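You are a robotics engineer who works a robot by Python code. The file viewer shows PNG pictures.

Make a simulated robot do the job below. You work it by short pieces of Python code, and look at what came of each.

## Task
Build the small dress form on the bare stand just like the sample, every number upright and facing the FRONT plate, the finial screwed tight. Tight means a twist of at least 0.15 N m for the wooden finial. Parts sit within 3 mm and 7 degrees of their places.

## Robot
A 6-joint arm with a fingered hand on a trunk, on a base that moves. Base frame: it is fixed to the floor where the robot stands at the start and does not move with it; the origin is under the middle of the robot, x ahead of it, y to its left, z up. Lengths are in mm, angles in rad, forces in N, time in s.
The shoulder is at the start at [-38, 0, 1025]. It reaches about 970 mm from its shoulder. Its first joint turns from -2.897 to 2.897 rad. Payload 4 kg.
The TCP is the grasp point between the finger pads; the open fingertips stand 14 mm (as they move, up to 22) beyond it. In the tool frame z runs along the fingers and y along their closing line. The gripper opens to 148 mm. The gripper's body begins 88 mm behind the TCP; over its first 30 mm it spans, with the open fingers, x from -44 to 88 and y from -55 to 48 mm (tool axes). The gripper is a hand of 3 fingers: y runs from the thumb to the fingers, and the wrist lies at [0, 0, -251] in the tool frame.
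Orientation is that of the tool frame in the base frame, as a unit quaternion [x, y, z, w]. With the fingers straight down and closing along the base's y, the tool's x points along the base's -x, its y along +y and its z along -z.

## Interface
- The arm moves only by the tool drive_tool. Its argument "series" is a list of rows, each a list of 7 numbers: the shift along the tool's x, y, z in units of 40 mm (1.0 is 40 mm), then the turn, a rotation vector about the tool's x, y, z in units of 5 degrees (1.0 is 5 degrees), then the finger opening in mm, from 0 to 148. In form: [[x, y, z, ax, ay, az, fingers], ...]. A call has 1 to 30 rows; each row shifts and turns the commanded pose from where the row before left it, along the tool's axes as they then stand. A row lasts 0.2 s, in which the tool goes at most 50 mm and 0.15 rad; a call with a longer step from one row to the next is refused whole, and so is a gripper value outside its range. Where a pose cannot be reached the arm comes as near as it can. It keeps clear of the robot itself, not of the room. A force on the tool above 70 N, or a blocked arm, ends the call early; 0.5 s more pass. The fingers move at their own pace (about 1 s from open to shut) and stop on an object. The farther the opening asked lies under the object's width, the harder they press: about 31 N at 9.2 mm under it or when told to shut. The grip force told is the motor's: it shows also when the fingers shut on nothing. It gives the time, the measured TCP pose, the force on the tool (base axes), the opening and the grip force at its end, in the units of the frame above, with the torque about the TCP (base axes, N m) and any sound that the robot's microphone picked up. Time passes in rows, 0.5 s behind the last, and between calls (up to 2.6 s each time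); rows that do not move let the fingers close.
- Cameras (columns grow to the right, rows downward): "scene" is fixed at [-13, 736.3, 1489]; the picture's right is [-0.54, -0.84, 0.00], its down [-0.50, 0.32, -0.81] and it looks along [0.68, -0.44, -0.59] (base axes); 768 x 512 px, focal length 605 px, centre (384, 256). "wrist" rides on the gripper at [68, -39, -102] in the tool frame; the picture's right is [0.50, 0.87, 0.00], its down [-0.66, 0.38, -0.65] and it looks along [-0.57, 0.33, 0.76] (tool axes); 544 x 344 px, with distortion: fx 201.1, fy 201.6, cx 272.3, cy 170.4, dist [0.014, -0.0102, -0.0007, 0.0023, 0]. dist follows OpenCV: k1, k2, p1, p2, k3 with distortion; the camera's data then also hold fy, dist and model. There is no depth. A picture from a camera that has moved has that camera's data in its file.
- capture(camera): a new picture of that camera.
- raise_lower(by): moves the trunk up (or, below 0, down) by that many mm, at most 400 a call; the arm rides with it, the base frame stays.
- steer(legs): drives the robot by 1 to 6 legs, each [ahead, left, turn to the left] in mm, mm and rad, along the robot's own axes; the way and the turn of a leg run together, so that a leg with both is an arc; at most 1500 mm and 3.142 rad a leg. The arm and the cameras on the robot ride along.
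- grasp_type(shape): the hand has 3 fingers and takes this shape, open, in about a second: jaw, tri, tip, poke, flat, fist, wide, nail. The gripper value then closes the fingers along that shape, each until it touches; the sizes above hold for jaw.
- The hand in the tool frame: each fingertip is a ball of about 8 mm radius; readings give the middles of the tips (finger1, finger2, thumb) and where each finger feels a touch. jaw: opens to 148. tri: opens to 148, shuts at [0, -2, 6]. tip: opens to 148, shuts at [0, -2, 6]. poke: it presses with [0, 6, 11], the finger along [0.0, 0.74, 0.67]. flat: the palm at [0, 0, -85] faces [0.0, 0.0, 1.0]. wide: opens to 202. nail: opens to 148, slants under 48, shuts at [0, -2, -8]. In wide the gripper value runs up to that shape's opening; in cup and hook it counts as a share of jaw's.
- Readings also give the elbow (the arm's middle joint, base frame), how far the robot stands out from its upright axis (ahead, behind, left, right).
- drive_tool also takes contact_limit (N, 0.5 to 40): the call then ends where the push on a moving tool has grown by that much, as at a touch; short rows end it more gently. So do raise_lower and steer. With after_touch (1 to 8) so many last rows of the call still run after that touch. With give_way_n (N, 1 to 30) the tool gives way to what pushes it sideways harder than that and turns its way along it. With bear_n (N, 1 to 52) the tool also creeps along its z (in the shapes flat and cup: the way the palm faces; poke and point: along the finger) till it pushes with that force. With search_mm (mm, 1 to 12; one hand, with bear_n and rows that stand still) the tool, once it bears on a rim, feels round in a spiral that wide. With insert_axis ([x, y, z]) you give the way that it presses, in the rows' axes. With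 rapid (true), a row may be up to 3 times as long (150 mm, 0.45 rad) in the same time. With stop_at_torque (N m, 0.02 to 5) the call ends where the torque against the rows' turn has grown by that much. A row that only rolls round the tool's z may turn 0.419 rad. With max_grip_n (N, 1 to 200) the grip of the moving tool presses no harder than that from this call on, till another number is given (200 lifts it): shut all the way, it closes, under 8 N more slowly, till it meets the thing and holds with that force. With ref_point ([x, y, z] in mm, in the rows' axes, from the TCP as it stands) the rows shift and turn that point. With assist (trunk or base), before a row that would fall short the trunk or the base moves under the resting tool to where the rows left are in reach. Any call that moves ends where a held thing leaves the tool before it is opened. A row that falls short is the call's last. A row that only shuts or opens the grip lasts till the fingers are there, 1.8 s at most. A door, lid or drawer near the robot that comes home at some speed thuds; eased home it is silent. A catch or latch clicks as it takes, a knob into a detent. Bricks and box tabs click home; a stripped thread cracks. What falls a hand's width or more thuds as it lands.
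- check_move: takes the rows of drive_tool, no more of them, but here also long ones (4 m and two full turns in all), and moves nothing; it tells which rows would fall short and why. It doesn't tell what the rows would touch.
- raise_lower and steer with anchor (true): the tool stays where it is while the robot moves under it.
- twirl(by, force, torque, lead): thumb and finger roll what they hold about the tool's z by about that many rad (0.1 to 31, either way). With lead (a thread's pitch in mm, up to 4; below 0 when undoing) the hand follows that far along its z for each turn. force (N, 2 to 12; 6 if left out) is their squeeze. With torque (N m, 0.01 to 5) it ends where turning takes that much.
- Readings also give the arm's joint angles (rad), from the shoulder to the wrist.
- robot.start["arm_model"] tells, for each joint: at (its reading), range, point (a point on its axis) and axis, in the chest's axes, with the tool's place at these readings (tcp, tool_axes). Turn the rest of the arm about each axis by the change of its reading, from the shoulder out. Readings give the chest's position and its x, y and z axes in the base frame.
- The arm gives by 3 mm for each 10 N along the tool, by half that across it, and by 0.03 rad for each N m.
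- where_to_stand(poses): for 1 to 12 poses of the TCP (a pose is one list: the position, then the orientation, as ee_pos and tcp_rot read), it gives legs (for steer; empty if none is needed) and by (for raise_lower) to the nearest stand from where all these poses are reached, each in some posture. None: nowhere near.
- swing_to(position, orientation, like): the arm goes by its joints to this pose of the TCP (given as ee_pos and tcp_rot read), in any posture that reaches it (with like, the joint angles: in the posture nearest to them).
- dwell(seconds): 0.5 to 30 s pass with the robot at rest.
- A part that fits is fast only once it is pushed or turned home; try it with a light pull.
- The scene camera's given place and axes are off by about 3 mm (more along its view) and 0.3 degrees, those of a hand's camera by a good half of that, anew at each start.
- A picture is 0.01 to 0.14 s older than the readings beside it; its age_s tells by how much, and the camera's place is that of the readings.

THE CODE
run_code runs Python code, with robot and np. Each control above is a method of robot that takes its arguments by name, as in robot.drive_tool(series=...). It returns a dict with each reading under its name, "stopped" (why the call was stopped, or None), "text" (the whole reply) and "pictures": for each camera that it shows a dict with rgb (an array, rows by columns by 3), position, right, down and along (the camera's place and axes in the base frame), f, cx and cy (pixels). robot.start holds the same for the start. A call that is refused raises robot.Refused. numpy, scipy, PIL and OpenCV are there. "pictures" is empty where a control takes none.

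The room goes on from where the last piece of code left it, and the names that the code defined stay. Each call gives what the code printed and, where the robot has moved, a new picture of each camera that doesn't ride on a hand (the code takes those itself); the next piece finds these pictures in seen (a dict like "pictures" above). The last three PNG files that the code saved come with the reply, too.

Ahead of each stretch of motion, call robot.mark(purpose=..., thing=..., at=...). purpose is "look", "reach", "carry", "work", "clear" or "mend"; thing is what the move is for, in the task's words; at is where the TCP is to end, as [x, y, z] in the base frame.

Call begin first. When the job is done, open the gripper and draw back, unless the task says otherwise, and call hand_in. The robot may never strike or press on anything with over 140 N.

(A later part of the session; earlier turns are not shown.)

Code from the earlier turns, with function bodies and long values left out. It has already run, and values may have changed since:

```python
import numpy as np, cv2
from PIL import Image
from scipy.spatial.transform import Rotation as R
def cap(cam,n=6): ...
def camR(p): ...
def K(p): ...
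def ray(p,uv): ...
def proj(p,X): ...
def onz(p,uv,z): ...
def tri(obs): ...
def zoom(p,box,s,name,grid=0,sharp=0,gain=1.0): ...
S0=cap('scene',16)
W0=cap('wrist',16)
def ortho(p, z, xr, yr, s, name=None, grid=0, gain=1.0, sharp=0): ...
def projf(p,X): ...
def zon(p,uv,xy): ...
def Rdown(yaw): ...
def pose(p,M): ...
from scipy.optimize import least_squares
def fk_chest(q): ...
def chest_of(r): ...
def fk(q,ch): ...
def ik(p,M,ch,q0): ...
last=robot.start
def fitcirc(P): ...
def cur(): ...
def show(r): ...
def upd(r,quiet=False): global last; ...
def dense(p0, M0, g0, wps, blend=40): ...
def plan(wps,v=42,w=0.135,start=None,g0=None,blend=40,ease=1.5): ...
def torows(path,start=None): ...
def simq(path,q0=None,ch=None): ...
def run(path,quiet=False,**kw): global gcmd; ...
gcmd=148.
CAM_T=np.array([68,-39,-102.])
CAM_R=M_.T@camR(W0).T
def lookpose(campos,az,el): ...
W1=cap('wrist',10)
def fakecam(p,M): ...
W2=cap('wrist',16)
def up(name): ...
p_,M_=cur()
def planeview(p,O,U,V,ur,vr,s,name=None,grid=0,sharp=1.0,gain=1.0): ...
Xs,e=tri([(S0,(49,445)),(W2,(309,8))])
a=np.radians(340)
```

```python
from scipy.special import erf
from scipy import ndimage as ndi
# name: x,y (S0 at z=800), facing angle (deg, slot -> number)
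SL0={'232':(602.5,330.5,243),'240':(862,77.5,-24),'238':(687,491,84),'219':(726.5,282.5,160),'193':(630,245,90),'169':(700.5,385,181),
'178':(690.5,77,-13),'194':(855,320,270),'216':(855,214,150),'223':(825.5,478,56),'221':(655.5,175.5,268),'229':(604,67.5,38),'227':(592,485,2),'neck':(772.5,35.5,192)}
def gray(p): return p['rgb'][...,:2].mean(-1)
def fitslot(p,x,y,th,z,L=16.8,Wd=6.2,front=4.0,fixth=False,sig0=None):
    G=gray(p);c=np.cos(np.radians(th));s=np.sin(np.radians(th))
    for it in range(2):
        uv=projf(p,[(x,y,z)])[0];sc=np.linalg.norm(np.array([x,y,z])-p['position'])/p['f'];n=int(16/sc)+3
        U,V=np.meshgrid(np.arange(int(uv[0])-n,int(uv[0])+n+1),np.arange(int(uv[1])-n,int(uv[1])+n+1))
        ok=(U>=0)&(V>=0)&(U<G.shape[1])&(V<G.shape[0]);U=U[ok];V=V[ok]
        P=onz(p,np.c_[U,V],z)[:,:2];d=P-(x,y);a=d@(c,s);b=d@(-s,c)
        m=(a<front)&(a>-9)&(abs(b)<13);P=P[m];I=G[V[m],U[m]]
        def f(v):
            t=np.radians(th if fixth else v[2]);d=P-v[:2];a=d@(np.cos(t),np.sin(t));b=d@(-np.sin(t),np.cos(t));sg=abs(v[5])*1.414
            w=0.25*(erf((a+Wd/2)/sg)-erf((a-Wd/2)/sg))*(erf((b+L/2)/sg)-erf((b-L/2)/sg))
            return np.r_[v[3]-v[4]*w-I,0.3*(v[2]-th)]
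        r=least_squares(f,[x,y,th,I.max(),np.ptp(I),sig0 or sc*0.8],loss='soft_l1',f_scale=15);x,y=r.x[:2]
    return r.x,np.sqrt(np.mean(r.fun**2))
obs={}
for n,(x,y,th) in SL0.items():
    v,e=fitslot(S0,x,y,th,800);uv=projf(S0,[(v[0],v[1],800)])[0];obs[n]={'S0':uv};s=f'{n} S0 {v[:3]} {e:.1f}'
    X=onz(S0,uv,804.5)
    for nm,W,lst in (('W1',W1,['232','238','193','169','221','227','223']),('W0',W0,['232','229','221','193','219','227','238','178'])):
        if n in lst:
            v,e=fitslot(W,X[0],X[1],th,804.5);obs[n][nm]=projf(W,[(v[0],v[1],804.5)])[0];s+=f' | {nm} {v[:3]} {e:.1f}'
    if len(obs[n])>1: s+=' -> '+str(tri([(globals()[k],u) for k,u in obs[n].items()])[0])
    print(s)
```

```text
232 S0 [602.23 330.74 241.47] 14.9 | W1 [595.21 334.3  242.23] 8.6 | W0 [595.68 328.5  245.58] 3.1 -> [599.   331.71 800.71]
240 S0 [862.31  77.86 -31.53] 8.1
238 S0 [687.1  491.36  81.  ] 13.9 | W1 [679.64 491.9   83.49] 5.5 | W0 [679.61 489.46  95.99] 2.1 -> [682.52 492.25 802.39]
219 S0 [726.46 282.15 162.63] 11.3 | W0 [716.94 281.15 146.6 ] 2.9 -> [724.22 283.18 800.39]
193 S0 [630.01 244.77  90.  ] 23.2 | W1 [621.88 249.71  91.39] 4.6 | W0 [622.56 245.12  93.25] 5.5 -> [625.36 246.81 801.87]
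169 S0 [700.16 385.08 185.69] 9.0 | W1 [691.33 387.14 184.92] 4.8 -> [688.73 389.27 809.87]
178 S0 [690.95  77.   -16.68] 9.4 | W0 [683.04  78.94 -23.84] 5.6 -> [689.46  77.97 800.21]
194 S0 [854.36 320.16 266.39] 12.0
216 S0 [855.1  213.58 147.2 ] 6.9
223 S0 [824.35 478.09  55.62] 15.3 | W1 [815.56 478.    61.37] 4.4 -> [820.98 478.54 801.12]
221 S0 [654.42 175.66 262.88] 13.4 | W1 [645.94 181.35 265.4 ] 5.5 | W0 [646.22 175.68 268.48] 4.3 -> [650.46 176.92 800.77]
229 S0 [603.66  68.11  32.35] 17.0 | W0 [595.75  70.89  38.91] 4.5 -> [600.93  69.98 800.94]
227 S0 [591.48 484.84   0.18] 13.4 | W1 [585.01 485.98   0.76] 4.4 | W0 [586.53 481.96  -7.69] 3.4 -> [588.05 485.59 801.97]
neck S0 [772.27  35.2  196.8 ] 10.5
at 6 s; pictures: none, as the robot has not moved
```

```python
ZT=801.5
XR=(520,930);YR=(-20,570);SS=3
O=ortho(S0,ZT,XR,YR,SS)
def px2w(c,r): return np.stack([XR[1]-(np.asarray(r)+0.5)/SS,YR[1]-(np.asarray(c)+0.5)/SS],-1)
def w2px(P): P=np.asarray(P,float);return np.stack([(YR[1]-P[...,1])*SS-0.5,(XR[1]-P[...,0])*SS-0.5],-1)
Of=cv2.GaussianBlur(O.astype(np.float32),(0,0),1.5)
top=ndi.binary_fill_holes(ndi.binary_closing(Of[...,0]>192,iterations=3))
top=ndi.binary_opening(top,iterations=6)
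lab,nl=ndi.label(top)
SLI={}
vis=O.copy()
for n,(x,y,th) in SL0.items():
    c0=onz(S0,obs[n]['S0'],ZT)[:2];u=w2px(c0).round().astype(int)
    m=(lab==lab[u[1],u[0]]).astype(np.uint8)
    cs,_=cv2.findContours(m,cv2.RETR_EXTERNAL,cv2.CHAIN_APPROX_NONE);hull=cv2.convexHull(max(cs,key=len))
    m=cv2.fillPoly(np.zeros_like(m),[hull],1);rr,cc=np.nonzero(m);P=px2w(cc,rr);cen=P.mean(0)
    ev,evec=np.linalg.eigh(np.cov((P-cen).T));a=np.degrees(np.arctan2(evec[1,0],evec[0,0]));a=th+((a-th+90)%180-90)
    cs,_=cv2.findContours(m,cv2.RETR_EXTERNAL,cv2.CHAIN_APPROX_NONE);C=px2w(cs[0][:,0,0],cs[0][:,0,1])
    f=np.array([np.cos(np.radians(a)),np.sin(np.radians(a))]);l=np.array([-f[1],f[0]])
    loc=np.c_[(C-c0)@f,(C-c0)@l]
    SLI[n]=dict(c=c0,th=a,loc=loc,C=C)
    print(n,c0,'th %.1f'%a,'cen off',np.r_[(cen-c0)@f,(cen-c0)@l],'front %.1f back %.1f side %.1f %.1f'%(loc[:,0].max(),loc[:,0].min(),loc[:,1].min(),loc[:,1].max()))
    cv2.polylines(vis,[hull],True,(255,0,0),1)
Image.fromarray(vis).save('a.png')
```

```text
232 [600.89 331.62] th 242.3 cen off [-1.69 -0.31] front 26.0 back -30.0 side -43.6 43.2
240 [860.4   79.29] th -26.6 cen off [-2.17  0.48] front 26.2 back -31.0 side -42.9 43.8
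238 [685.57 491.9 ] th 81.2 cen off [-1.21  0.45] front 26.2 back -28.9 side -41.1 42.3
219 [724.85 283.14] th 163.5 cen off [0.08 0.05] front 25.5 back -25.1 side -37.4 37.4
193 [628.61 245.84] th 91.5 cen off [0.42 0.23] front 21.5 back -20.7 side -31.6 32.2
169 [698.6  385.84] th 185.2 cen off [ 1.06 -0.24] front 21.7 back -19.4 side -31.2 30.8
178 [689.42  78.43] th -16.7 cen off [1.26 0.29] front 23.7 back -20.5 side -33.0 33.8
194 [852.47 321.06] th 269.7 cen off [ 2.65 -0.43] front 27.6 back -21.8 side -37.0 35.7
216 [853.21 214.72] th 147.8 cen off [4.5  0.09] front 32.1 back -22.8 side -38.7 38.9
223 [822.53 478.65] th 52.5 cen off [ 2.01 -0.01] front 29.1 back -24.2 side -39.2 39.7
221 [652.97 176.88] th 266.8 cen off [ 0.51 -0.13] front 25.4 back -24.1 side -42.1 41.9
229 [602.32  69.56] th 36.2 cen off [-0.89  0.59] front 20.6 back -22.7 side -45.7 47.1
227 [590.16 485.39] th 1.8 cen off [-1.23  0.11] front 17.0 back -19.9 side -46.0 46.6
neck [770.56  36.73] th 193.8 cen off [ 0.47 -0.02] front 13.4 back -12.5 side -15.2 14.9
at 6 s; pictures: a.png
```

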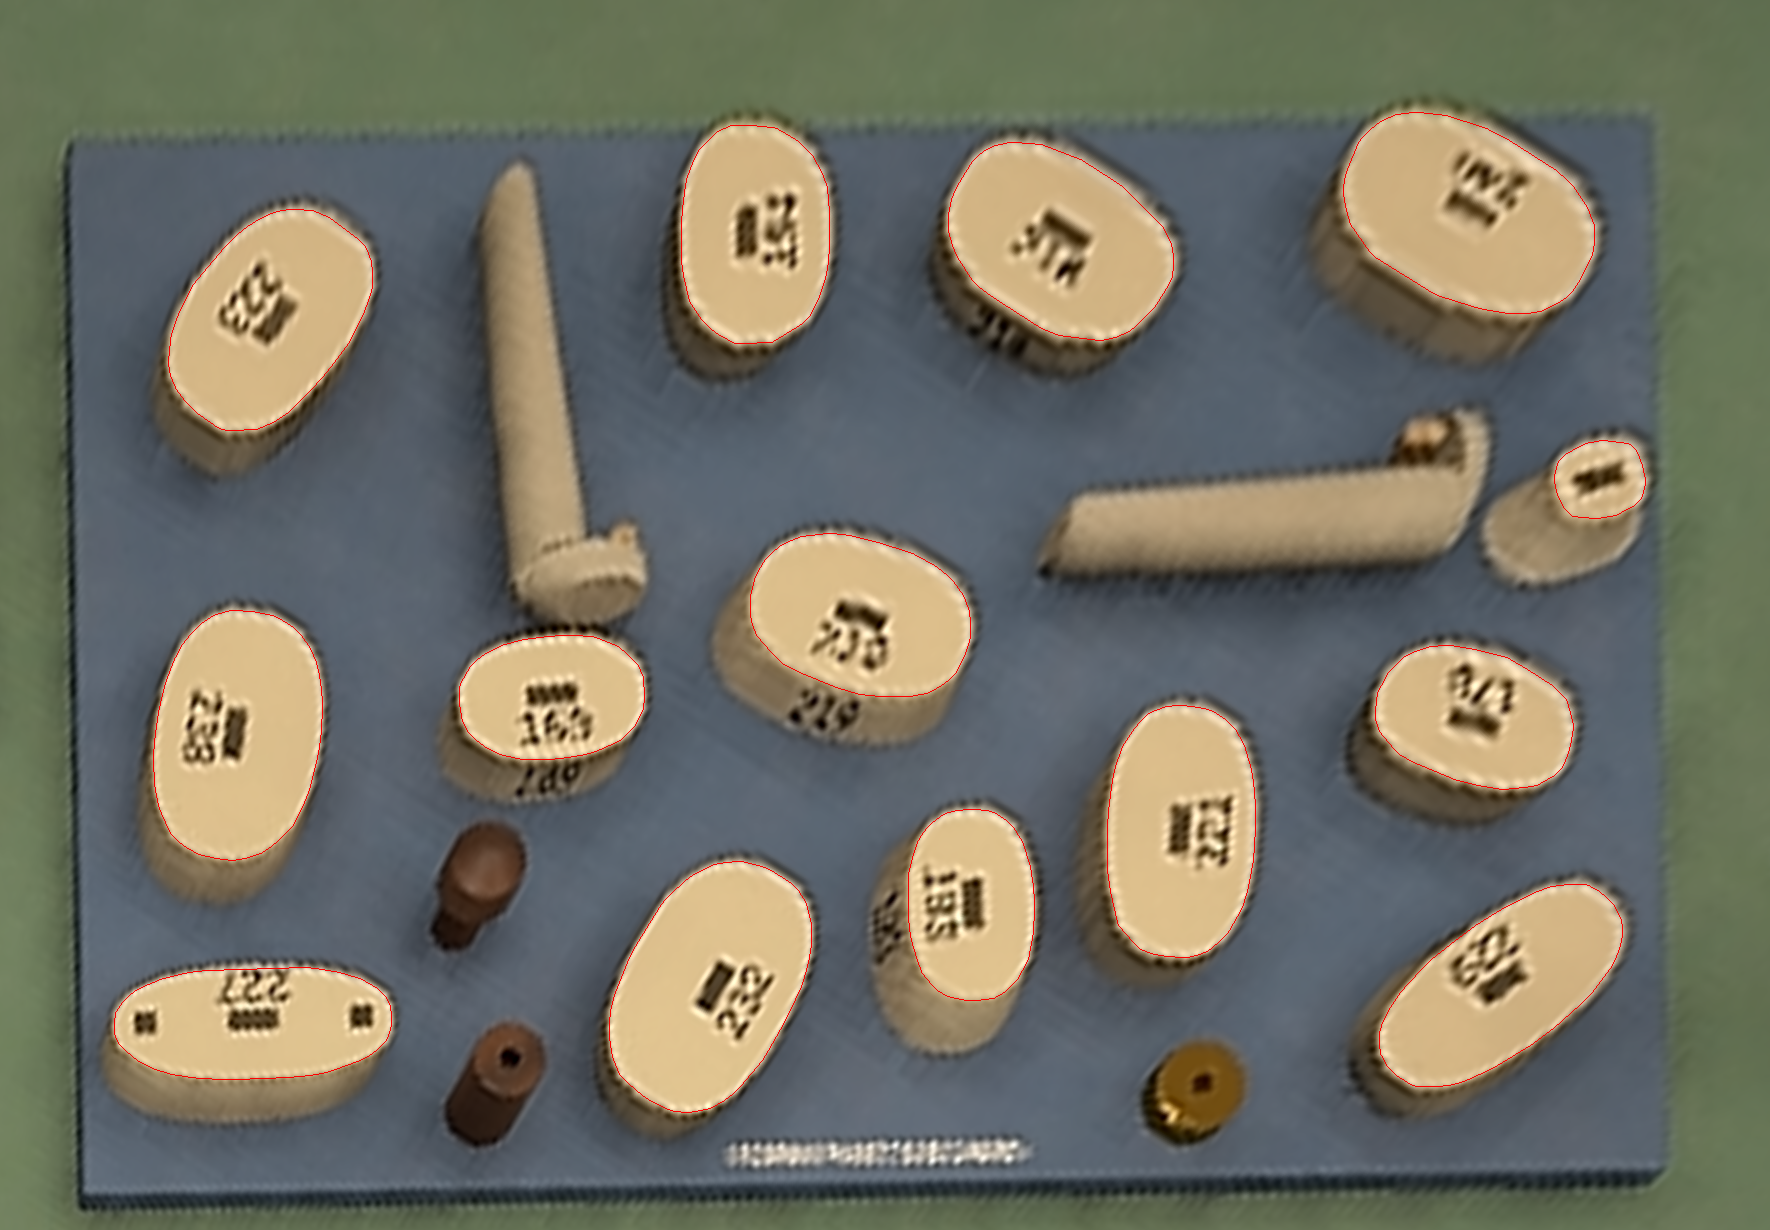

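```python
ORDER=['232','240','238','219','193','169','178','194','216','223','221','229','227']
GROW={'219':2.0,'193':2.0,'169':1.0,'238':0.8,'neck':1.5}   # wider at finger height than the top
def sdist(poly,P): return np.array([-cv2.pointPolygonTest(poly.astype(np.float32).reshape(-1,1,2),(float(a),float(b)),True) for a,b in np.atleast_2d(P)])
def circ(c,r): t=np.linspace(0,2*np.pi,40,endpoint=False);return np.c_[c[0]+r*np.cos(t),c[1]+r*np.sin(t)]
print('cyl',tri([(S0,projf(S0,[(578.5,399,800)])[0]),(W1,projf(W1,[(569.5,403.5,800)])[0])]))
print('fin',tri([(S0,projf(S0,[(643,407,800)])[0]),(W1,projf(W1,[(634,412,800)])[0])]))
OBST={'cyl':circ((565,405),11),'fin':circ((627,414),12.5),'brass':circ((571,168),14.5),
 'arm1':np.array([(728,398),(728,355),(754,355),(754,376),(872,391),(872,406)]),'arm2':np.array([(748,80),(790,80),(790,103),(770,103),(760,218),(744,218)])}
def unit(a): return np.array([np.cos(np.radians(a)),np.sin(np.radians(a))])
def touch_r(loc,c,a,rb=8.0):
    rs=np.arange(8,80,0.25);d=sdist(loc,c+rs[:,None]*unit(a));return rs[np.argmax(d>rb)]
def grasp(n,side):
    s=SLI[n];rb=8+GROW.get(n,0);a0=0 if side=='f' else 180
    best=None
    for o in np.arange(-16,16,0.5):
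        rr=[touch_r(s['loc'],np.array([o,0]),a0+k,rb) for k in (0,120,240)]
        e=abs(rr[0]-(rr[1]+rr[2])/2)
        if best is None or e<best[0]: best=(e,o,np.mean(rr))
    return best[1],best[2],a0
GR={}
for i,n in enumerate(ORDER+['neck']):
    s=SLI[n];rest=(ORDER+['neck'])[i+1:]
    for side in 'fb':
        o,r,a0=grasp(n,side);c=s['c']+o*unit(s['th'])
        tips=np.array([c+(r+6)*unit(s['th']+a0+k) for k in (0,120,240)])
        cl={m:sdist(SLI[m]['C'],tips).min()-2.5*GROW.get(m,0.3) for m in rest};cl.update({m:sdist(P,tips).min() for m,P in OBST.items()})
        m=min(cl,key=cl.get);GR[n,side]=dict(o=o,r=r,a0=a0,cl=cl[m]-10)
        print(n,side,'off %.1f r %.1f clear %.1f (%s)'%(o,r,cl[m]-10,m),'delta %.0f'%((183-s['th']+180)%360-180))
```

```text
cyl (array([564.56, 406.53, 816.01]), [array([ 0.2, -0. ]), array([0.2, 0.3])])
fin (array([625.28, 415.15, 818.06]), [array([0.4, 0.1]), array([0.2, 0.4])])
232 f off -8.5 r 42.2 clear 7.8 (cyl) delta -59
232 b off 5.0 r 42.8 clear 3.8 (193) delta -59
240 f off -8.5 r 42.8 clear 19.5 (neck) delta -150
240 b off 4.0 r 43.2 clear 19.9 (arm2) delta -150
238 f off -7.5 r 42.2 clear 21.2 (227) delta 102
238 b off 4.5 r 42.6 clear 21.7 (169) delta 102
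219 f off -5.5 r 40.7 clear 8.4 (arm2) delta 20
219 b off 5.5 r 40.9 clear 10.6 (193) delta 20
193 f off -4.5 r 36.1 clear 10.5 (221) delta 91
193 b off 5.5 r 36.0 clear -0.9 (221) delta 91
169 f off -3.5 r 34.2 clear -6.8 (arm1) delta -2
169 b off 5.5 r 34.1 clear -15.0 (arm1) delta -2
178 f off -3.5 r 35.3 clear 10.2 (229) delta -160
178 b off 6.0 r 34.8 clear 12.4 (arm2) delta -160
194 f off -2.5 r 38.5 clear 14.5 (216) delta -87
194 b off 8.0 r 37.8 clear 21.4 (arm1) delta -87
216 f off -1.5 r 41.2 clear 48.4 (arm2) delta 35
216 b off 10.0 r 40.8 clear 31.5 (arm2) delta 35
223 f off -4.0 r 41.0 clear 17.9 (arm1) delta 130
223 b off 8.0 r 40.2 clear 36.3 (arm1) delta 130
221 f off -6.5 r 39.7 clear 35.3 (brass) delta -84
221 b off 7.0 r 39.3 clear 20.6 (brass) delta -84
229 f off -8.0 r 36.9 clear 62.6 (brass) delta 147
229 b off 6.5 r 37.0 clear 36.4 (brass) delta 147
227 f off -8.5 r 33.8 clear 24.1 (cyl) delta -179
227 b off 6.0 r 33.9 clear 16.4 (fin) delta -179
neck f off -1.0 r 24.1 clear 4.1 (arm2) delta -11
neck b off 2.0 r 24.0 clear 12.1 (arm2) delta -11
at 6 s; pictures: none, as the robot has not moved
```

```python
def gpose(n,side,yaw_hint):
    s=SLI[n];g=GR[n,side];c=s['c']+g['o']*unit(s['th'])
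    y=s['th']+g['a0']-30;y=yaw_hint+((y-yaw_hint+60)%120-60)
    return c,y,2*(g['r']-8)
c,y,gw=gpose('232','f',-28);print(c,y,gw)
tgt=np.array([c[0]-100,c[1],890])
path=plan([(np.array([545,560,990]),Rdown(8)@R.from_rotvec([0,0,0]).as_matrix(),120),(tgt,Rdown(y),gw+14)],blend=100)
Q,E=simq(path);print(len(path),Q[::3],E.max())
ck=robot.check_move(series=torows(path));print(ck['text'])
if E.max()<1:
    robot.mark(purpose='reach',thing='slice 232',at=[float(c[0]),float(c[1]),803.])
    run(path)
    print(last['stands out'])
    r=upd(robot.steer(legs=[[100,0,0]]));print(r['text'])
    W3=cap('wrist',10);zoom(W3,(0,0,544,344),3,'a.png',sharp=1.0)
```

```text
[604.84 339.15] -27.694420760205958 68.33333333333333
14 [[-0.66  0.13  0.    1.92  0.38  0.23 -1.67]
 [-0.63  0.1   0.    1.85 -0.03  0.66 -1.21]
 [-0.57  0.15  0.    1.76 -0.11  1.05 -1.11]
 [-0.35  0.04  0.    2.04 -0.08  0.88 -1.02]
 [-0.07  0.03  0.    2.21 -0.02  0.71 -1.04]] 2.828981472486306e-13
every row is in reach
fingertips at the last pose, as now bent (base frame): [[462.0, 409.0, 883.0], [588.0, 344.0, 883.0], [468.0, 267.0, 882.0]]
time_s=9.0; stopped=None; ee_pos=[507.6, 339.6, 889.0]; ft_force=[1.0, 0.4, -0.1]; wrist_torque=[0.01, -0.01, 0.0]; gripper_width=72.2; grasp_force=0.0; fingertips=[[34.8, 20.4, 5.2], [-35.3, 20.3, 5.0], [0.1, -46.6, 5.1]]; joint angles=[-0.042, 0.037, 0.0, 2.225, -0.01, 0.688, -1.047]
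    {"joints allow a turn about the tool's z of": [4.014, -1.92]}
[409.0, 313.0, 352.0, 260.0]
time_s=10.4; stopped=None; ee_pos=[607.5, 339.7, 887.4]; ft_force=[0.3, 0.1, 0.9]; wrist_torque=[0.01, -0.02, -0.01]; gripper_width=81.3; grasp_force=0.1; fingertips=[[41.3, 24.7, 5.9], [-41.8, 23.6, 6.3], [-0.2, -48.7, 5.8]]; joint angles=[-0.038, 0.038, 0.0, 2.224, -0.003, 0.688, -1.054]
time_s: 10.4
ee_pos: [607.5, 339.7, 887.4]
tcp_rot: [0.237, 0.972, 0.003, 0.0]
ft_force: [0.3, 0.1, 0.9]
wrist_torque: [0.01, -0.02, -0.01]
gripper_width: 81.3
grasp_force: 0.1
shape: jaw
fingertips: [[41.3, 24.7, 5.9], [-41.8, 23.6, 6.3], [-0.2, -48.7, 5.8]]
joint angles: [-0.038, 0.038, 0.0, 2.224, -0.003, 0.688, -1.054]
elbow: [355.8, 326.8, 1379.3]
trunk travel left (down, up): [-175.0, 142.0]
robot x, y, heading: [274.0, 326.5, -0.007]
stands out: [412.0, 313.0, 352.0, 260.0]
chest position: [206.7, 327.5, 1031.1]
chest axes: [[0.9822, -0.0047, -0.1877], [0.0047, 1.0, 0.0], [0.1877, -0.0009, 0.9822]]
at 10 s; pictures: scene, a.png
```

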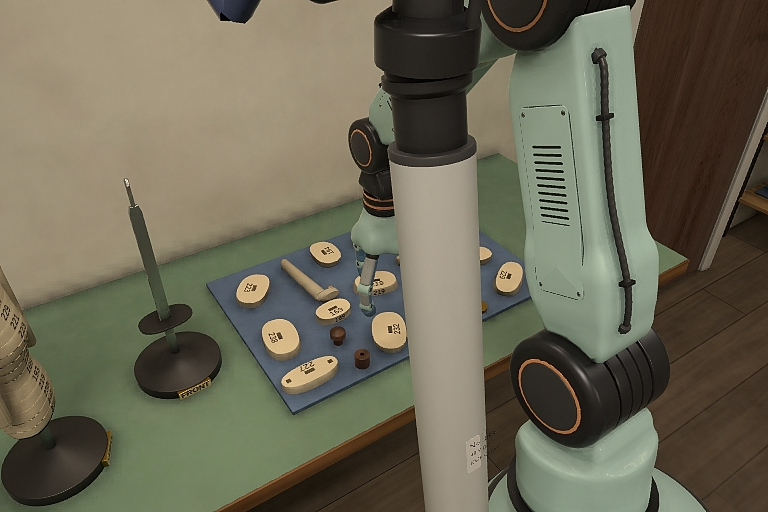

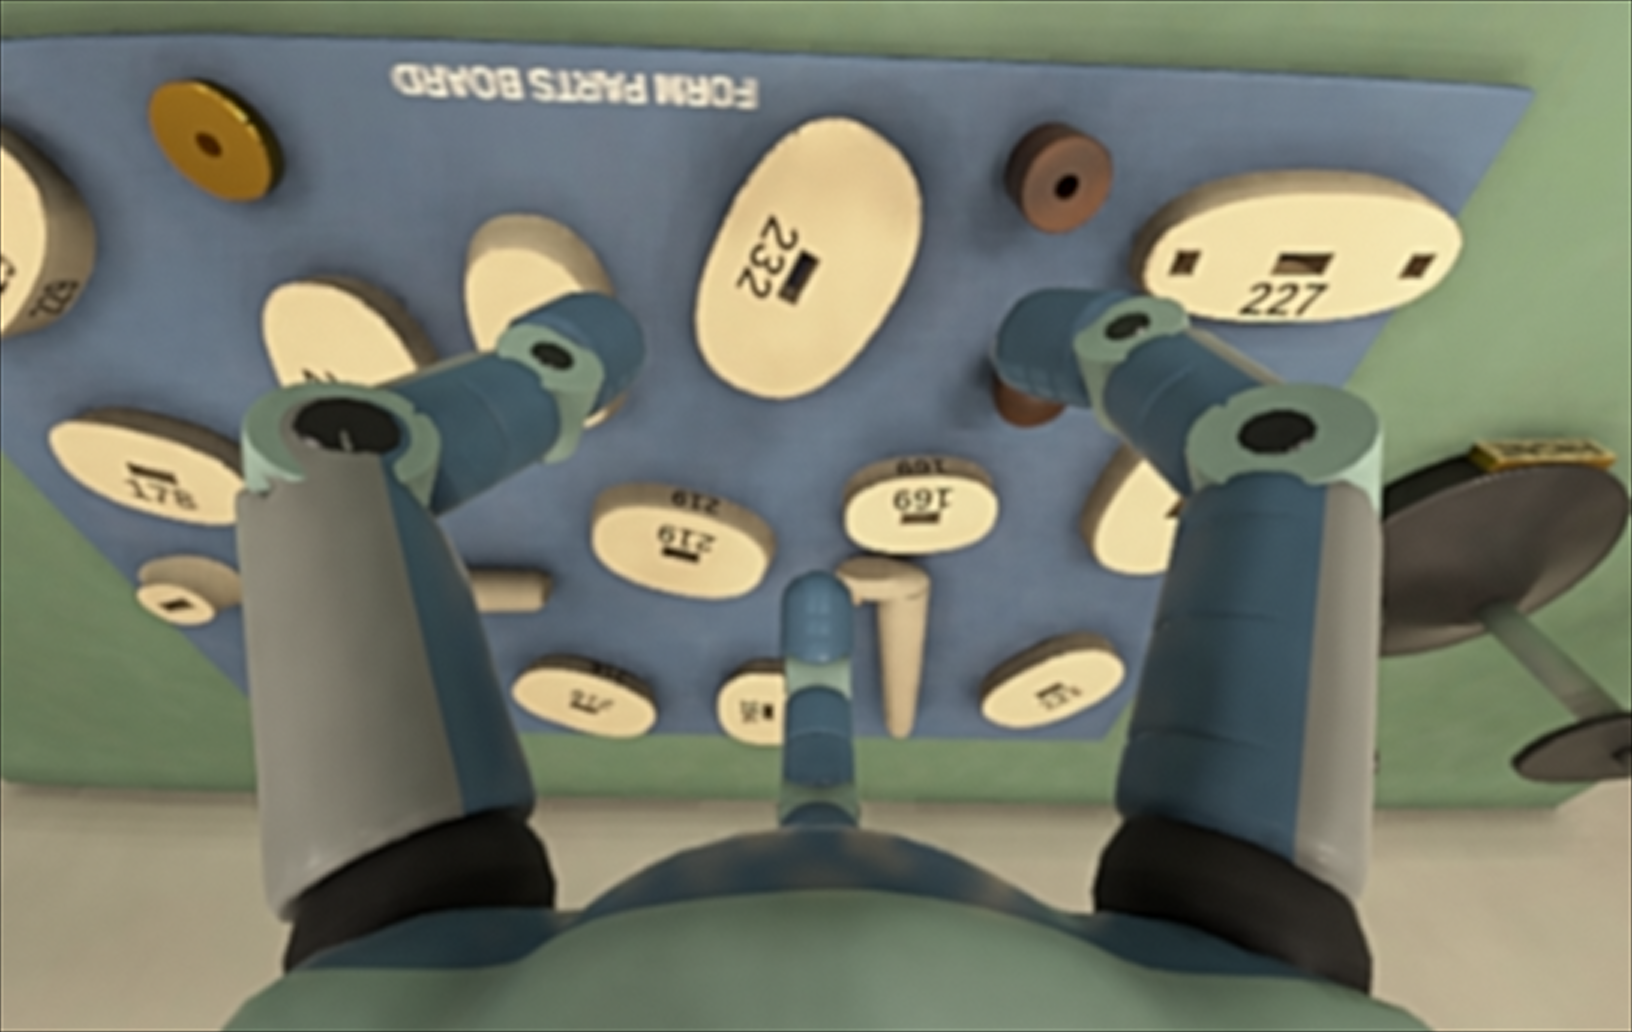

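```python
p_,M_=cur();print(M_.T@(W3['position']-p_))
def fitslot(p,x,y,th,z,L=17.0,Wd=6.4,front=4.2,fixth=False,lo=None):
    G=gray(p);c=np.cos(np.radians(th));s=np.sin(np.radians(th))
    for it in range(3):
        uv=projf(p,[(x,y,z)])[0];sc=np.linalg.norm(np.array([x,y,z])-p['position'])/p['f'];n=int(22/sc)+3
        U,V=np.meshgrid(np.arange(int(uv[0])-n,int(uv[0])+n+1),np.arange(int(uv[1])-n,int(uv[1])+n+1))
        ok=(U>=0)&(V>=0)&(U<G.shape[1])&(V<G.shape[0]);U=U[ok];V=V[ok]
        P=onz(p,np.c_[U,V],z)[:,:2];d=P-(x,y);a=d@(c,s);b=d@(-s,c)
        m=(a<front)&(a>-9)&(abs(b)<13);P=P[m];I=G[V[m],U[m]]
        def f(v):
            t=np.radians(th if fixth else v[2]);d=P-v[:2];a=d@(np.cos(t),np.sin(t));b=d@(-np.sin(t),np.cos(t));sg=abs(v[5])*1.414
            w=0.25*(erf((a+Wd/2)/sg)-erf((a-Wd/2)/sg))*(erf((b+L/2)/sg)-erf((b-L/2)/sg))
            return np.r_[v[3]-(v[4]+v[6]*a/3+v[7]*b/8)*w-I,0.3*(v[2]-th),0.5*v[6],0.5*v[7]]
        r=least_squares(f,[x,y,th,I.max(),np.ptp(I),sc*0.8,0,0],loss='soft_l1',f_scale=15);x,y=r.x[:2]
    return r.x,np.sqrt(np.mean(r.fun**2))
for n in ['232','227','169','219','178']:
    s=SLI[n];v,e=fitslot(W3,s['c'][0]-1,s['c'][1]+1,s['th'],ZT);obs[n]['W3']=projf(W3,[(v[0],v[1],ZT)])[0]
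    print(n,s['c'],v,e,tri([(globals()[k],u) for k,u in obs[n].items()]))
ortho(W3,ZT,(535,760),(270,545),5,'a.png',grid=10,sharp=0.7)
```

```text
[  69.7   -38.61 -104.63]
232 [600.89 331.62] [596.77 334.31 242.56 226.94 162.46   0.97  19.52 -26.61] 6.236238747338843 (array([598.06, 332.52, 801.39]), [array([0.5, 1.2]), array([-0.6,  0.9]), array([0.9, 0.2]), array([-1.9,  1.3])])
227 [590.16 485.39] [586.28 488.46   0.73 233.66 142.86   0.89 -37.8   20.21] 7.049001106283222 (array([586.83, 485.76, 803.32]), [array([0.7, 0.6]), array([-0.5,  0.6]), array([0.9, 0.2]), array([-2. ,  1.2])])
169 [698.6  385.84] [693.76 387.94 183.99 229.03 133.92   1.64  -9.3  -10.98] 6.292144860224174 (array([692.03, 387.56, 805.11]), [array([0.9, 0.9]), array([0. , 0.6]), array([0.3, 0.9])])
219 [724.85 283.14] [719.74 285.12 162.84 214.15 144.13   1.72   1.57   4.19] 5.859200072162256 (array([723.61, 283.6 , 799.87]), [array([0.2, 1.1]), array([0. , 0.2]), array([-0.6,  1.2])])
178 [689.42  78.43] [684.12  80.56 -16.84 220.11 121.14   1.5  -12.27  -1.45] 5.891006423640132 (array([686.8 ,  78.83, 801.32]), [array([0.7, 0.8]), array([0.2, 0.1]), array([0.2, 1.7])])
at 10 s; pictures: a.png
```

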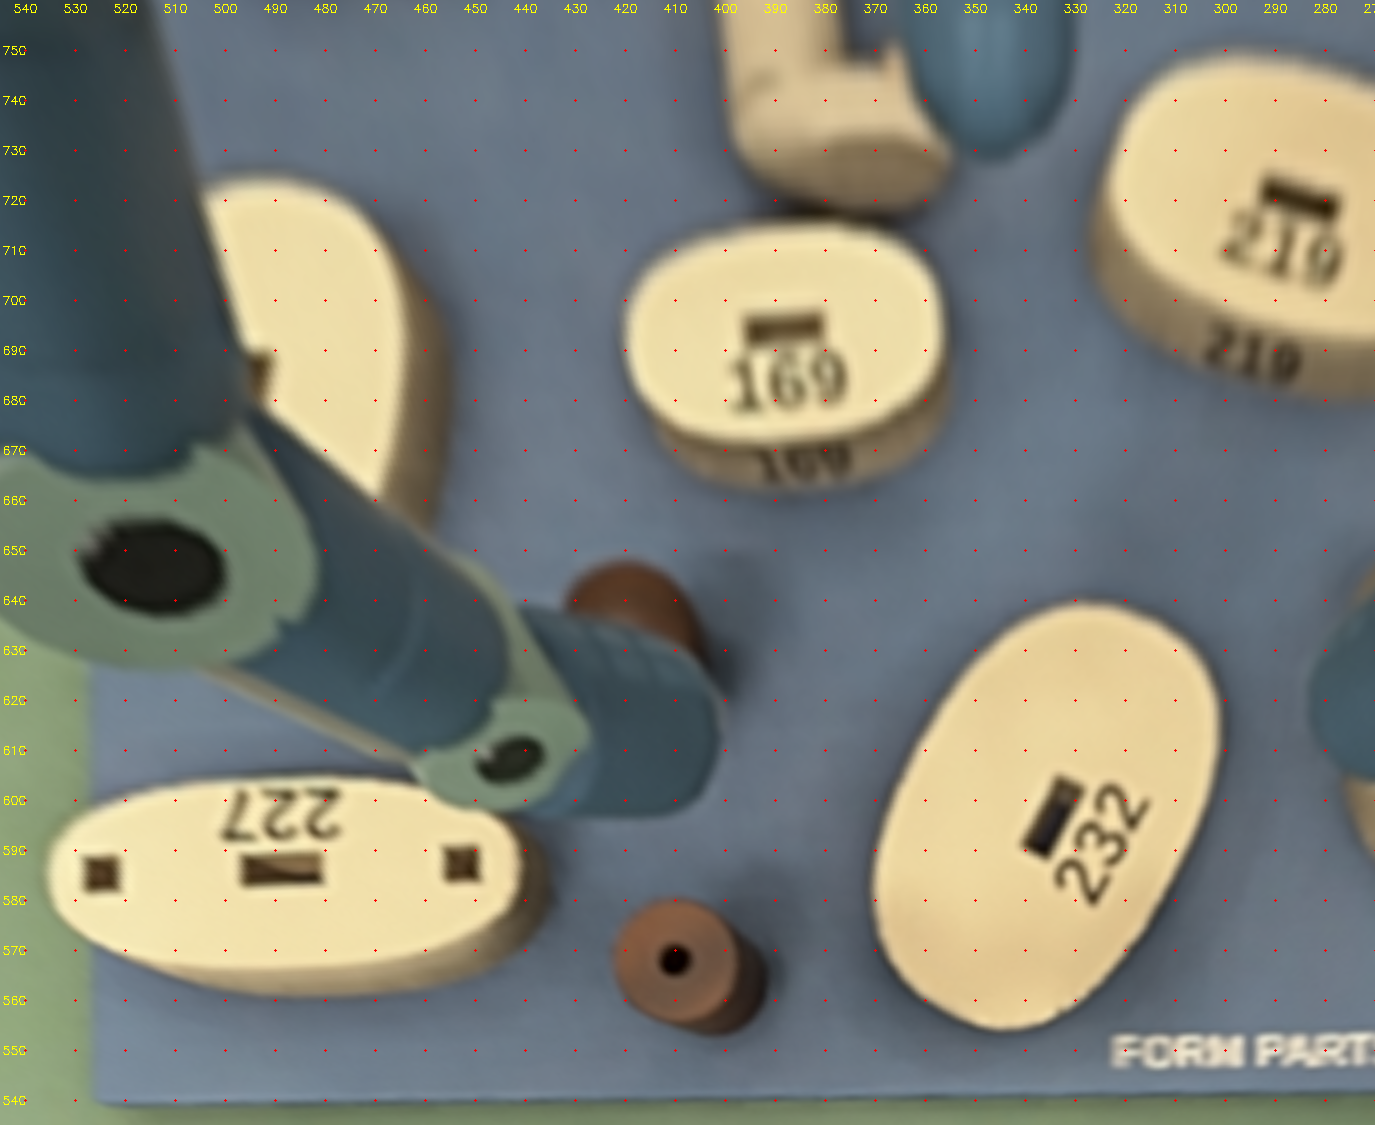

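```python
PICS={'S0':S0,'W0':W0,'W1':W1,'W2':W2,'W3':W3}
EE={'W0':np.array([354.6,175.6,1036.7]),'W1':np.array([529.3,499.9,1038.4]),'W2':np.array([609.0,720.5,1019.9]),'W3':np.array([607.5,339.7,887.4])}
OB=[]  # (picture, point, uv, sigma)
for n,d in obs.items():
    for k,u in d.items(): OB.append((k,n,np.array(u),0.35))
OB+= [('S0','tip',(125.5,179.3),.5),('W2','tip',(75.5,299.5),.7),('S0','bartop',(133,205.7),.5),('W2','bartop',(77.5,241.5),.7),
      ('S0','plate',(164.5,318.5),.5),('W0','plate',(345,273),.5),('W1','plate',(287,207),.7),
      ('S0','cyl',projf(S0,[(578.5,399,800)])[0],.4),('W1','cyl',projf(W1,[(569.5,403.5,800)])[0],.4),('W3','cyl',projf(W3,[(568,410,ZT)])[0],.4),
      ('S0','brass',projf(S0,[(570.5,168,800)])[0],.4),('W0','brass',(218,156.2),.4),('W3','brass',(69,47.7),.5),
      ('S0','hL',projf(S0,[(590.5,521,800)])[0],.4),('S0','hR',projf(S0,[(592.5,449,800)])[0],.4),('W1','hL',projf(W1,[(586,522.3,800)])[0],.4),('W1','hR',projf(W1,[(587.8,450.6,800)])[0],.4),
      ('W3','hL',projf(W3,[(585.4,524.6,ZT)])[0],.4),('W3','hR',projf(W3,[(587.3,452.5,ZT)])[0],.4)]
def adj(p,dp,dr):
    # dp in base axes, dr rotation vector in camera axes
    q=dict(p);C=camR(p).T@R.from_rotvec(dr).as_matrix();q['position']=p['position']+dp;q['right'],q['down'],q['along']=C.T;return q
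def toolR(p): return camR(p).T@CAM_R.T
FLAT=set(SL0)|{'hL','hR'}
BAinit={}
def BA(verbose=True):
    global CAL
    wn=[k for k in PICS if k[0]=='W'];pts=sorted({o[1] for o in OB})
    X0=[]
    for n in pts:
        oo=[(PICS[k],u) for k,m,u,s in OB if m==n]
        X0.append(BAinit[n] if n in BAinit else onz(oo[0][0],oo[0][1],801.5) if n in FLAT else tri(oo)[0])
    def un(x):
        c={'sc':x[:6],'mt':x[6:12],'ct':x[12:15],'zt':x[15]};i=16;P={}
        P['S0']=adj(S0,x[:3],x[3:6])
        for k in wn:
            c[k]=x[i:i+6];i+=6;P[k]=adj(PICS[k],c[k][:3]+toolR(PICS[k])@x[6:9],c[k][3:]+x[9:12])
        return c,P,dict(zip(pts,x[i:].reshape(-1,3)))
    def f(x):
        c,P,X=un(x);r=[c['sc'][:3]/3,c['sc'][3:]/0.005,c['mt'][:3]/1.7,c['mt'][3:]/0.003,(c['ct']-CAM_T)/0.4]
        for k in wn:
            r+=[c[k][:3]/0.8,c[k][3:]/0.002,(PICS[k]['position']+c[k][:3]-toolR(PICS[k])@c['ct']-EE[k])/0.8]
        for k in P:
            oo=[o for o in OB if o[0]==k]
            if oo: r.append(((projf(P[k],[X[o[1]] for o in oo])-np.array([o[2] for o in oo]))/np.array([o[3] for o in oo])[:,None]).ravel())
        r.append(np.array([(X[n][2]-c['zt'])/0.3 for n in pts if n in FLAT]))
        r+=[(X['tip'][:2]-X['plate'][:2])/0.3,(X['bartop'][:2]-X['plate'][:2])/0.3]
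        return np.concatenate(r)
    x0=np.r_[np.zeros(12),CAM_T,801.5,np.zeros(6*len(wn)),np.ravel(X0)]
    s=least_squares(f,x0,loss='soft_l1',f_scale=2,x_scale='jac');c,P,X=un(s.x)
    CAL=dict(c=c,P=P,X=X)
    if verbose:
        print('cost',s.cost,len(s.fun)-len(s.x))
        for k in c: print(k,np.r_[c[k][:3],np.degrees(c[k][3:])] if k!='zt' else c[k])
        for n in X: print(n,X[n],end='; ')
    return c,P,X
c_,P_,X_=BA()
```

```text
cost 16.43307781762256 74
sc [-1.13  1.   -0.09 -0.08  0.08  0.02]
mt [ 0.25 -0.65 -1.   -0.01  0.14 -0.11]
ct [  68.02  -38.72 -102.38]
zt 802.2537508390973
W0 [-0.61  0.28 -0.65 -0.04  0.1  -0.03]
W1 [ 0.06  0.11  0.59  0.04  0.03 -0.02]
W2 [ 0.3  -1.14 -1.03  0.02 -0.02  0.04]
W3 [ 0.83 -0.93 -1.12 -0.03 -0.04 -0.03]
169 [693.61 386.87 802.23]; 178 [684.76  80.47 802.26]; 193 [623.93 247.64 802.27]; 194 [847.01 322.33 802.25]; 216 [847.58 216.35 802.25]; 219 [719.65 284.52 802.25]; 221 [648.5  178.5  802.16]; 223 [818.06 479.22 802.24]; 227 [585.99 486.39 802.3 ]; 229 [597.48  71.91 802.27]; 232 [596.87 332.94 802.18]; 238 [681.02 492.94 802.34]; 240 [854.52  81.38 802.25]; bartop [ 725.89  648.31 1077.33]; brass [569.09 166.34 796.49]; cyl [566.26 405.08 810.56]; hL [585.02 522.35 802.28]; hR [587.11 450.68 802.25]; neck [765.05  38.95 802.25]; plate [725.89 648.34 880.98]; tip [ 725.81  648.31 1116.67];
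at 10 s; pictures: none, as the robot has not moved
```

```python
ZT=802.3;POLE=np.array([725.9,648.3]);FRONT=183.
for n in SLI:
    d=X_[n][:2]-SLI[n]['c'];SLI[n]['c']=SLI[n]['c']+d;SLI[n]['C']=SLI[n]['C']+d
CT=CAL['c']['ct'].copy();MT=CAL['c']['mt'].copy()
def yawof(M): return np.degrees(np.arctan2(M[1,1],M[0,1]))-90
def wrap(a): return (a+180)%360-180
def meas():
    w=robot.capture(camera='wrist')['pictures']['wrist']
    Mm=R.from_matrix(np.array([toolR(w),R.from_quat(last['tcp_rot']).as_matrix()])).mean().as_matrix()
    return (w['position']-Mm@CT+np.array(last['ee_pos']))/2,Mm,w['position']-Mm@CT
EST=[W3['position']+CAL['c']['W3'][:3]-toolR(W3)@CT,toolR(W3)]
def cur(): return EST[0].copy(),EST[1].copy()
LOG=[]
def fuse(pred=None,K=0.5,quiet=False):
    pm,Mm,pc=meas()
    if pred is None: EST[0],EST[1]=pm,Mm;return
    dp=pm-pred[0];dr=R.from_matrix(Mm@pred[1].T).as_rotvec();LOG.append((dp,dr,np.array(last['ee_pos'])-pc))
    if np.linalg.norm(dp)>3.5 or np.linalg.norm(dr)>0.02: K=1
    EST[0]=pred[0]+K*dp;EST[1]=R.from_rotvec(K*dr).as_matrix()@pred[1]
    if not quiet: print('   off plan',dp,np.degrees(dr),'ee-cam',LOG[-1][2])
def run(path,quiet=False,K=0.5,**kw):
    global gcmd
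    rows=torows(path)
    n=int(np.ceil(len(rows)/30));per=int(np.ceil(len(rows)/n))
    for i in range(0,len(rows),per):
        r=robot.drive_tool(series=rows[i:i+per],**kw);upd(r,True);gcmd=rows[i:i+per][-1][6]
        if r['stopped']: break
    if not quiet or r['stopped']: show(r)
    fuse(None if r['stopped'] else path[-1][:2],K,quiet)
    return r
def wcap(n=8):
    # wrist picture with the fused pose and the mount's correction
    w=cap('wrist',n);w['raw']=dict(w);p,M=cur();C=M@CAM_R@R.from_rotvec(MT[3:]).as_matrix()
    w['position']=p+M@(CT+MT[:3]);w['right'],w['down'],w['along']=C.T;w['tcp']=p;w['M']=M;w['ee']=np.array(last['ee_pos']);return w
def scap(n=6):
    return adj(cap('scene',n),CAL['c']['sc'][:3],CAL['c']['sc'][3:])
SC0=adj(S0,CAL['c']['sc'][:3],CAL['c']['sc'][3:])
def P3(c,z): return np.array([c[0],c[1],z],float)
def fl(p): return [round(float(x),1) for x in p]
ZG=803.3
c,y,gw=gpose('232','f',-28);print(EST[0],c,y,gw)
path=plan([(P3(c,840),Rdown(y),gcmd),(P3(c,ZG),Rdown(y),gcmd)],v=25,blend=20)
run(path)
W4=wcap();zoom(W4,(0,0,544,344),3,'a.png',sharp=1.0)
r=run([(*cur(),0.)],max_grip_n=10)
print(r['text'])
W5=wcap();zoom(W5,(0,0,544,344),3,'b.png',sharp=1.0)
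```

```text
[606.95 339.83 888.58] [600.82 340.47] -27.694420760205958 68.33333333333333
time_s=11.7; stopped=None; ee_pos=[600.6, 340.5, 803.9]; ft_force=[-0.1, 0.2, 1.8]; wrist_torque=[0.07, 0.07, 0.02]; gripper_width=81.8; grasp_force=0.0; fingertips=[[41.3, 24.7, 5.9], [-42.5, 24.0, 6.6], [-0.2, -48.7, 5.8]]; joint angles=[-0.045, 0.225, 0.0, 2.293, -0.028, 0.433, -1.021]
    {'touch': [[43.6, 26.5, 15.1], None, None], "joints allow a turn about the tool's z of": [4.014, -1.92]}
   off plan [ 0.37 -0.67  0.93] [-0.12 -0.19 -0.13] ee-cam [-1.17  1.42 -0.67]
time_s=15.4; stopped=None; ee_pos=[602.0, 339.2, 806.0]; ft_force=[0.2, -1.0, 4.8]; wrist_torque=[-0.01, -0.05, -0.01]; gripper_width=0.1; grasp_force=7.6; fingertips=[[8.6, 5.1, 6.4], [-5.9, 4.1, 7.1], [0.0, -7.0, 6.9]]; joint angles=[-0.045, 0.222, 0.0, 2.295, -0.033, 0.435, -1.016]
    {'mean force': [0.43, 0.07, 2.33], "joints allow a turn about the tool's z of": [4.014, -1.92]}
   off plan [ 1.01 -0.95  1.63] [-0.18 -0.18 -0.07] ee-cam [-0.02  0.04  1.22]
time_s: 15.4
ee_pos: [602.0, 339.2, 806.0]
tcp_rot: [0.241, 0.97, -0.002, 0.003]
ft_force: [0.2, -1.0, 4.8]
mean force: [0.43, 0.07, 2.33]
wrist_torque: [-0.01, -0.05, -0.01]
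gripper_width: 0.1
grasp_force: 7.6
shape: jaw
fingertips: [[8.6, 5.1, 6.4], [-5.9, 4.1, 7.1], [0.0, -7.0, 6.9]]
joint angles: [-0.045, 0.222, 0.0, 2.295, -0.033, 0.435, -1.016]
elbow: [420.9, 331.5, 1349.4]
joints allow a turn about the tool's z of: [4.014, -1.92]
trunk travel left (down, up): [-175.0, 142.0]
robot x, y, heading: [274.5, 326.5, -0.007]
stands out: [377.0, 313.0, 352.0, 260.0]
chest position: [206.7, 327.4, 1031.1]
chest axes: [[0.9823, -0.0046, -0.1873], [0.0047, 1.0, 0.0001], [0.1873, -0.0009, 0.9823]]
at 15 s; pictures: scene, a.png, b.png
```

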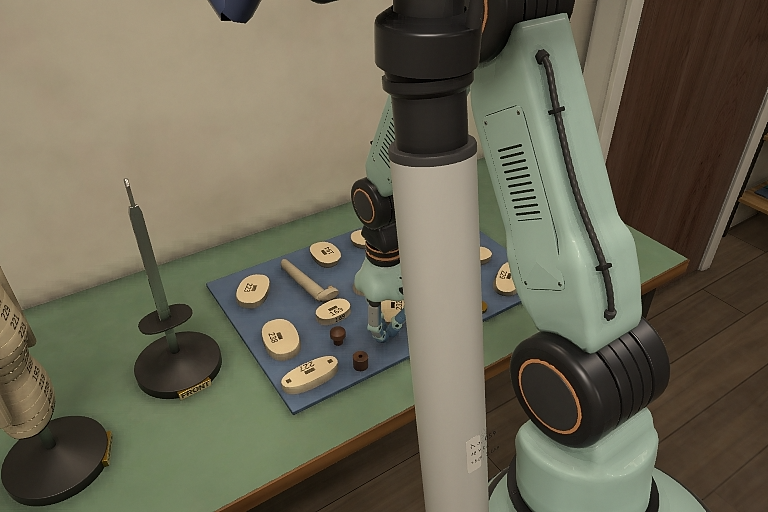

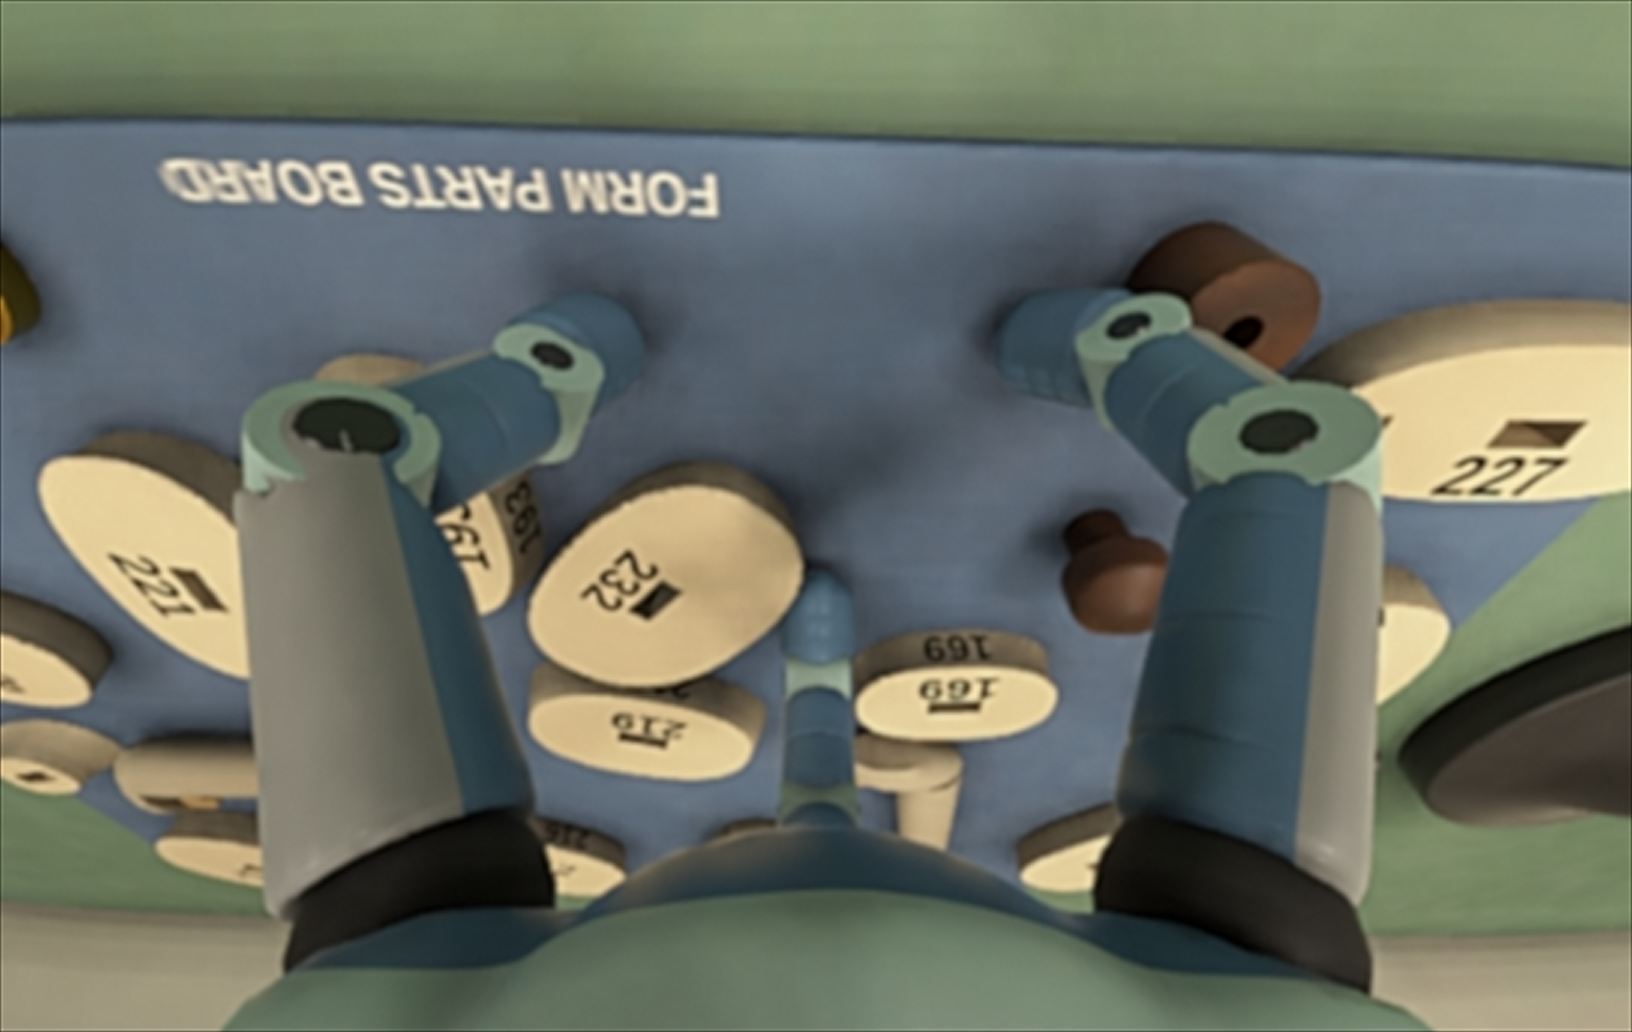

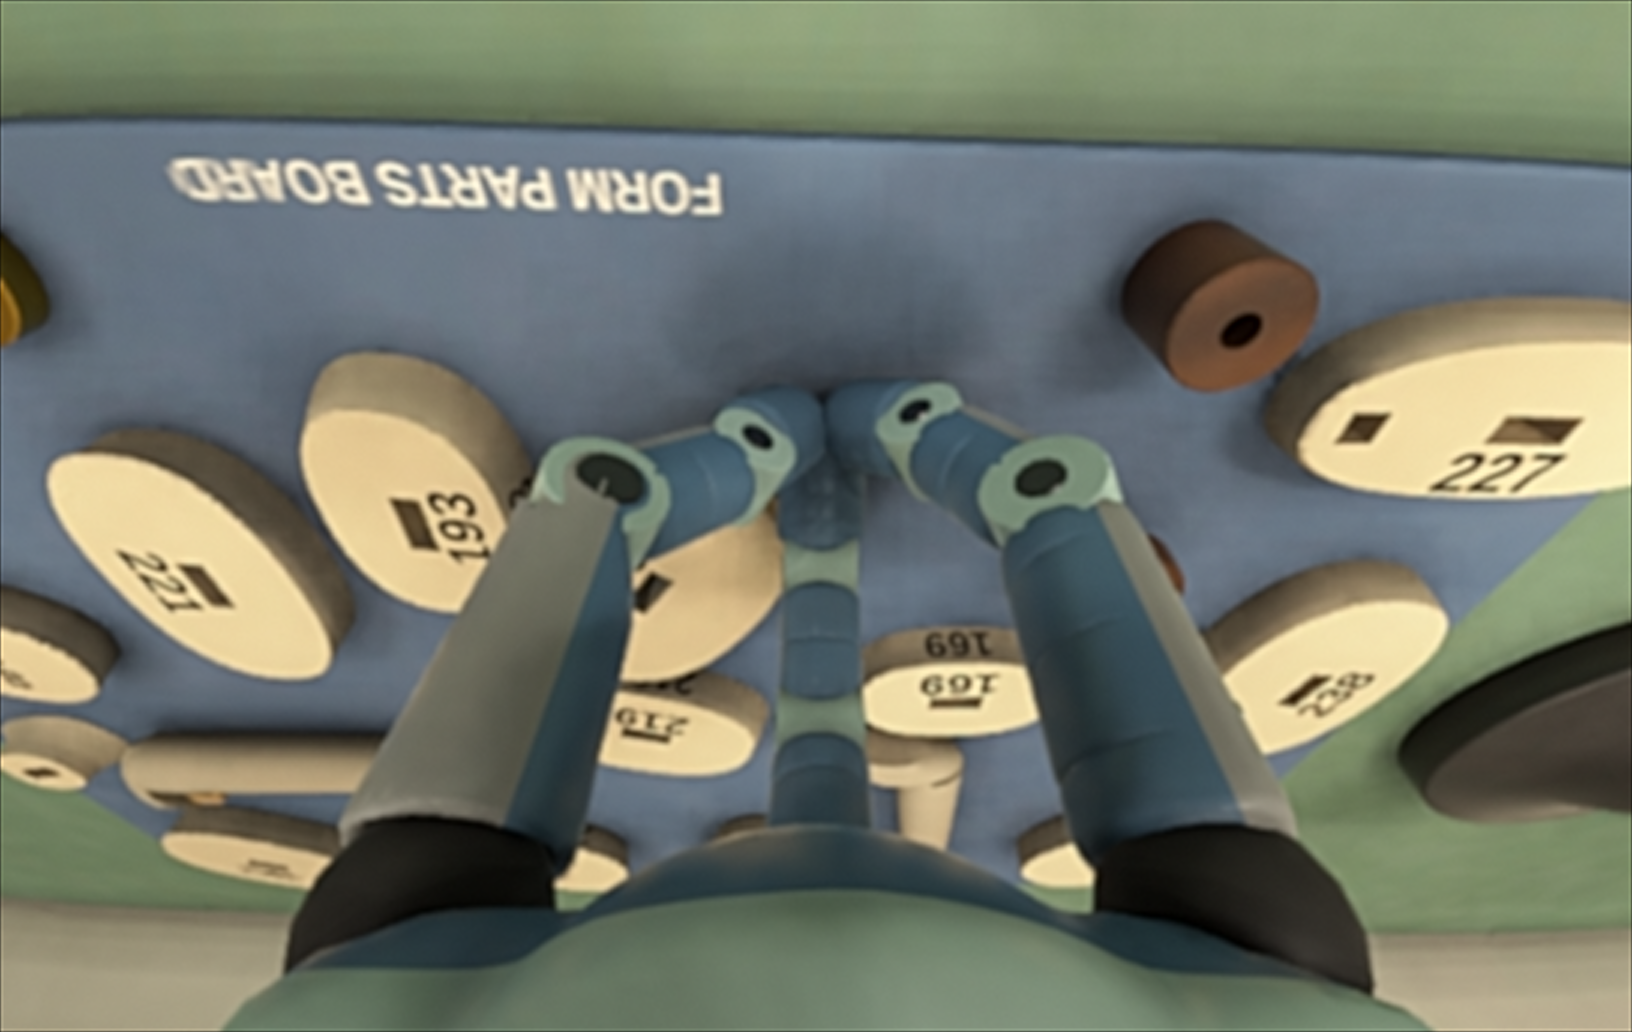

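```python
b=ortho(W4,ZT,(540,770),(200,450),5,None,grid=10,sharp=0.7)
def drawC(b,C,xr,yr,s,col=(255,0,0)):
    P=np.stack([(yr[1]-C[:,1])*s-0.5,(xr[1]-C[:,0])*s-0.5],-1);cv2.polylines(b,[np.round(P*8).astype(np.int32)],True,col,1,cv2.LINE_AA,3)
for n in SLI: drawC(b,SLI[n]['C'],(540,770),(200,450),5)
Image.fromarray(b).save('a.png')
b=ortho(W5,ZT,(540,770),(200,450),5,None,grid=10,sharp=0.7)
for n in SLI: drawC(b,SLI[n]['C'],(540,770),(200,450),5)
Image.fromarray(b).save('b.png')
print([r[6] for r in torows(path)],len(path))
print([fl(p[0]) for p in path])
```

```text
[82.33333333333333, 82.33333333333333, 82.33333333333333, 82.33333333333333, 82.33333333333333] 5
[[605.7, 340.0, 878.6], [602.9, 340.3, 856.1], [601.0, 340.4, 831.0], [600.8, 340.5, 810.9], [600.8, 340.5, 803.3]]
at 15 s; pictures: a.png, b.png
```

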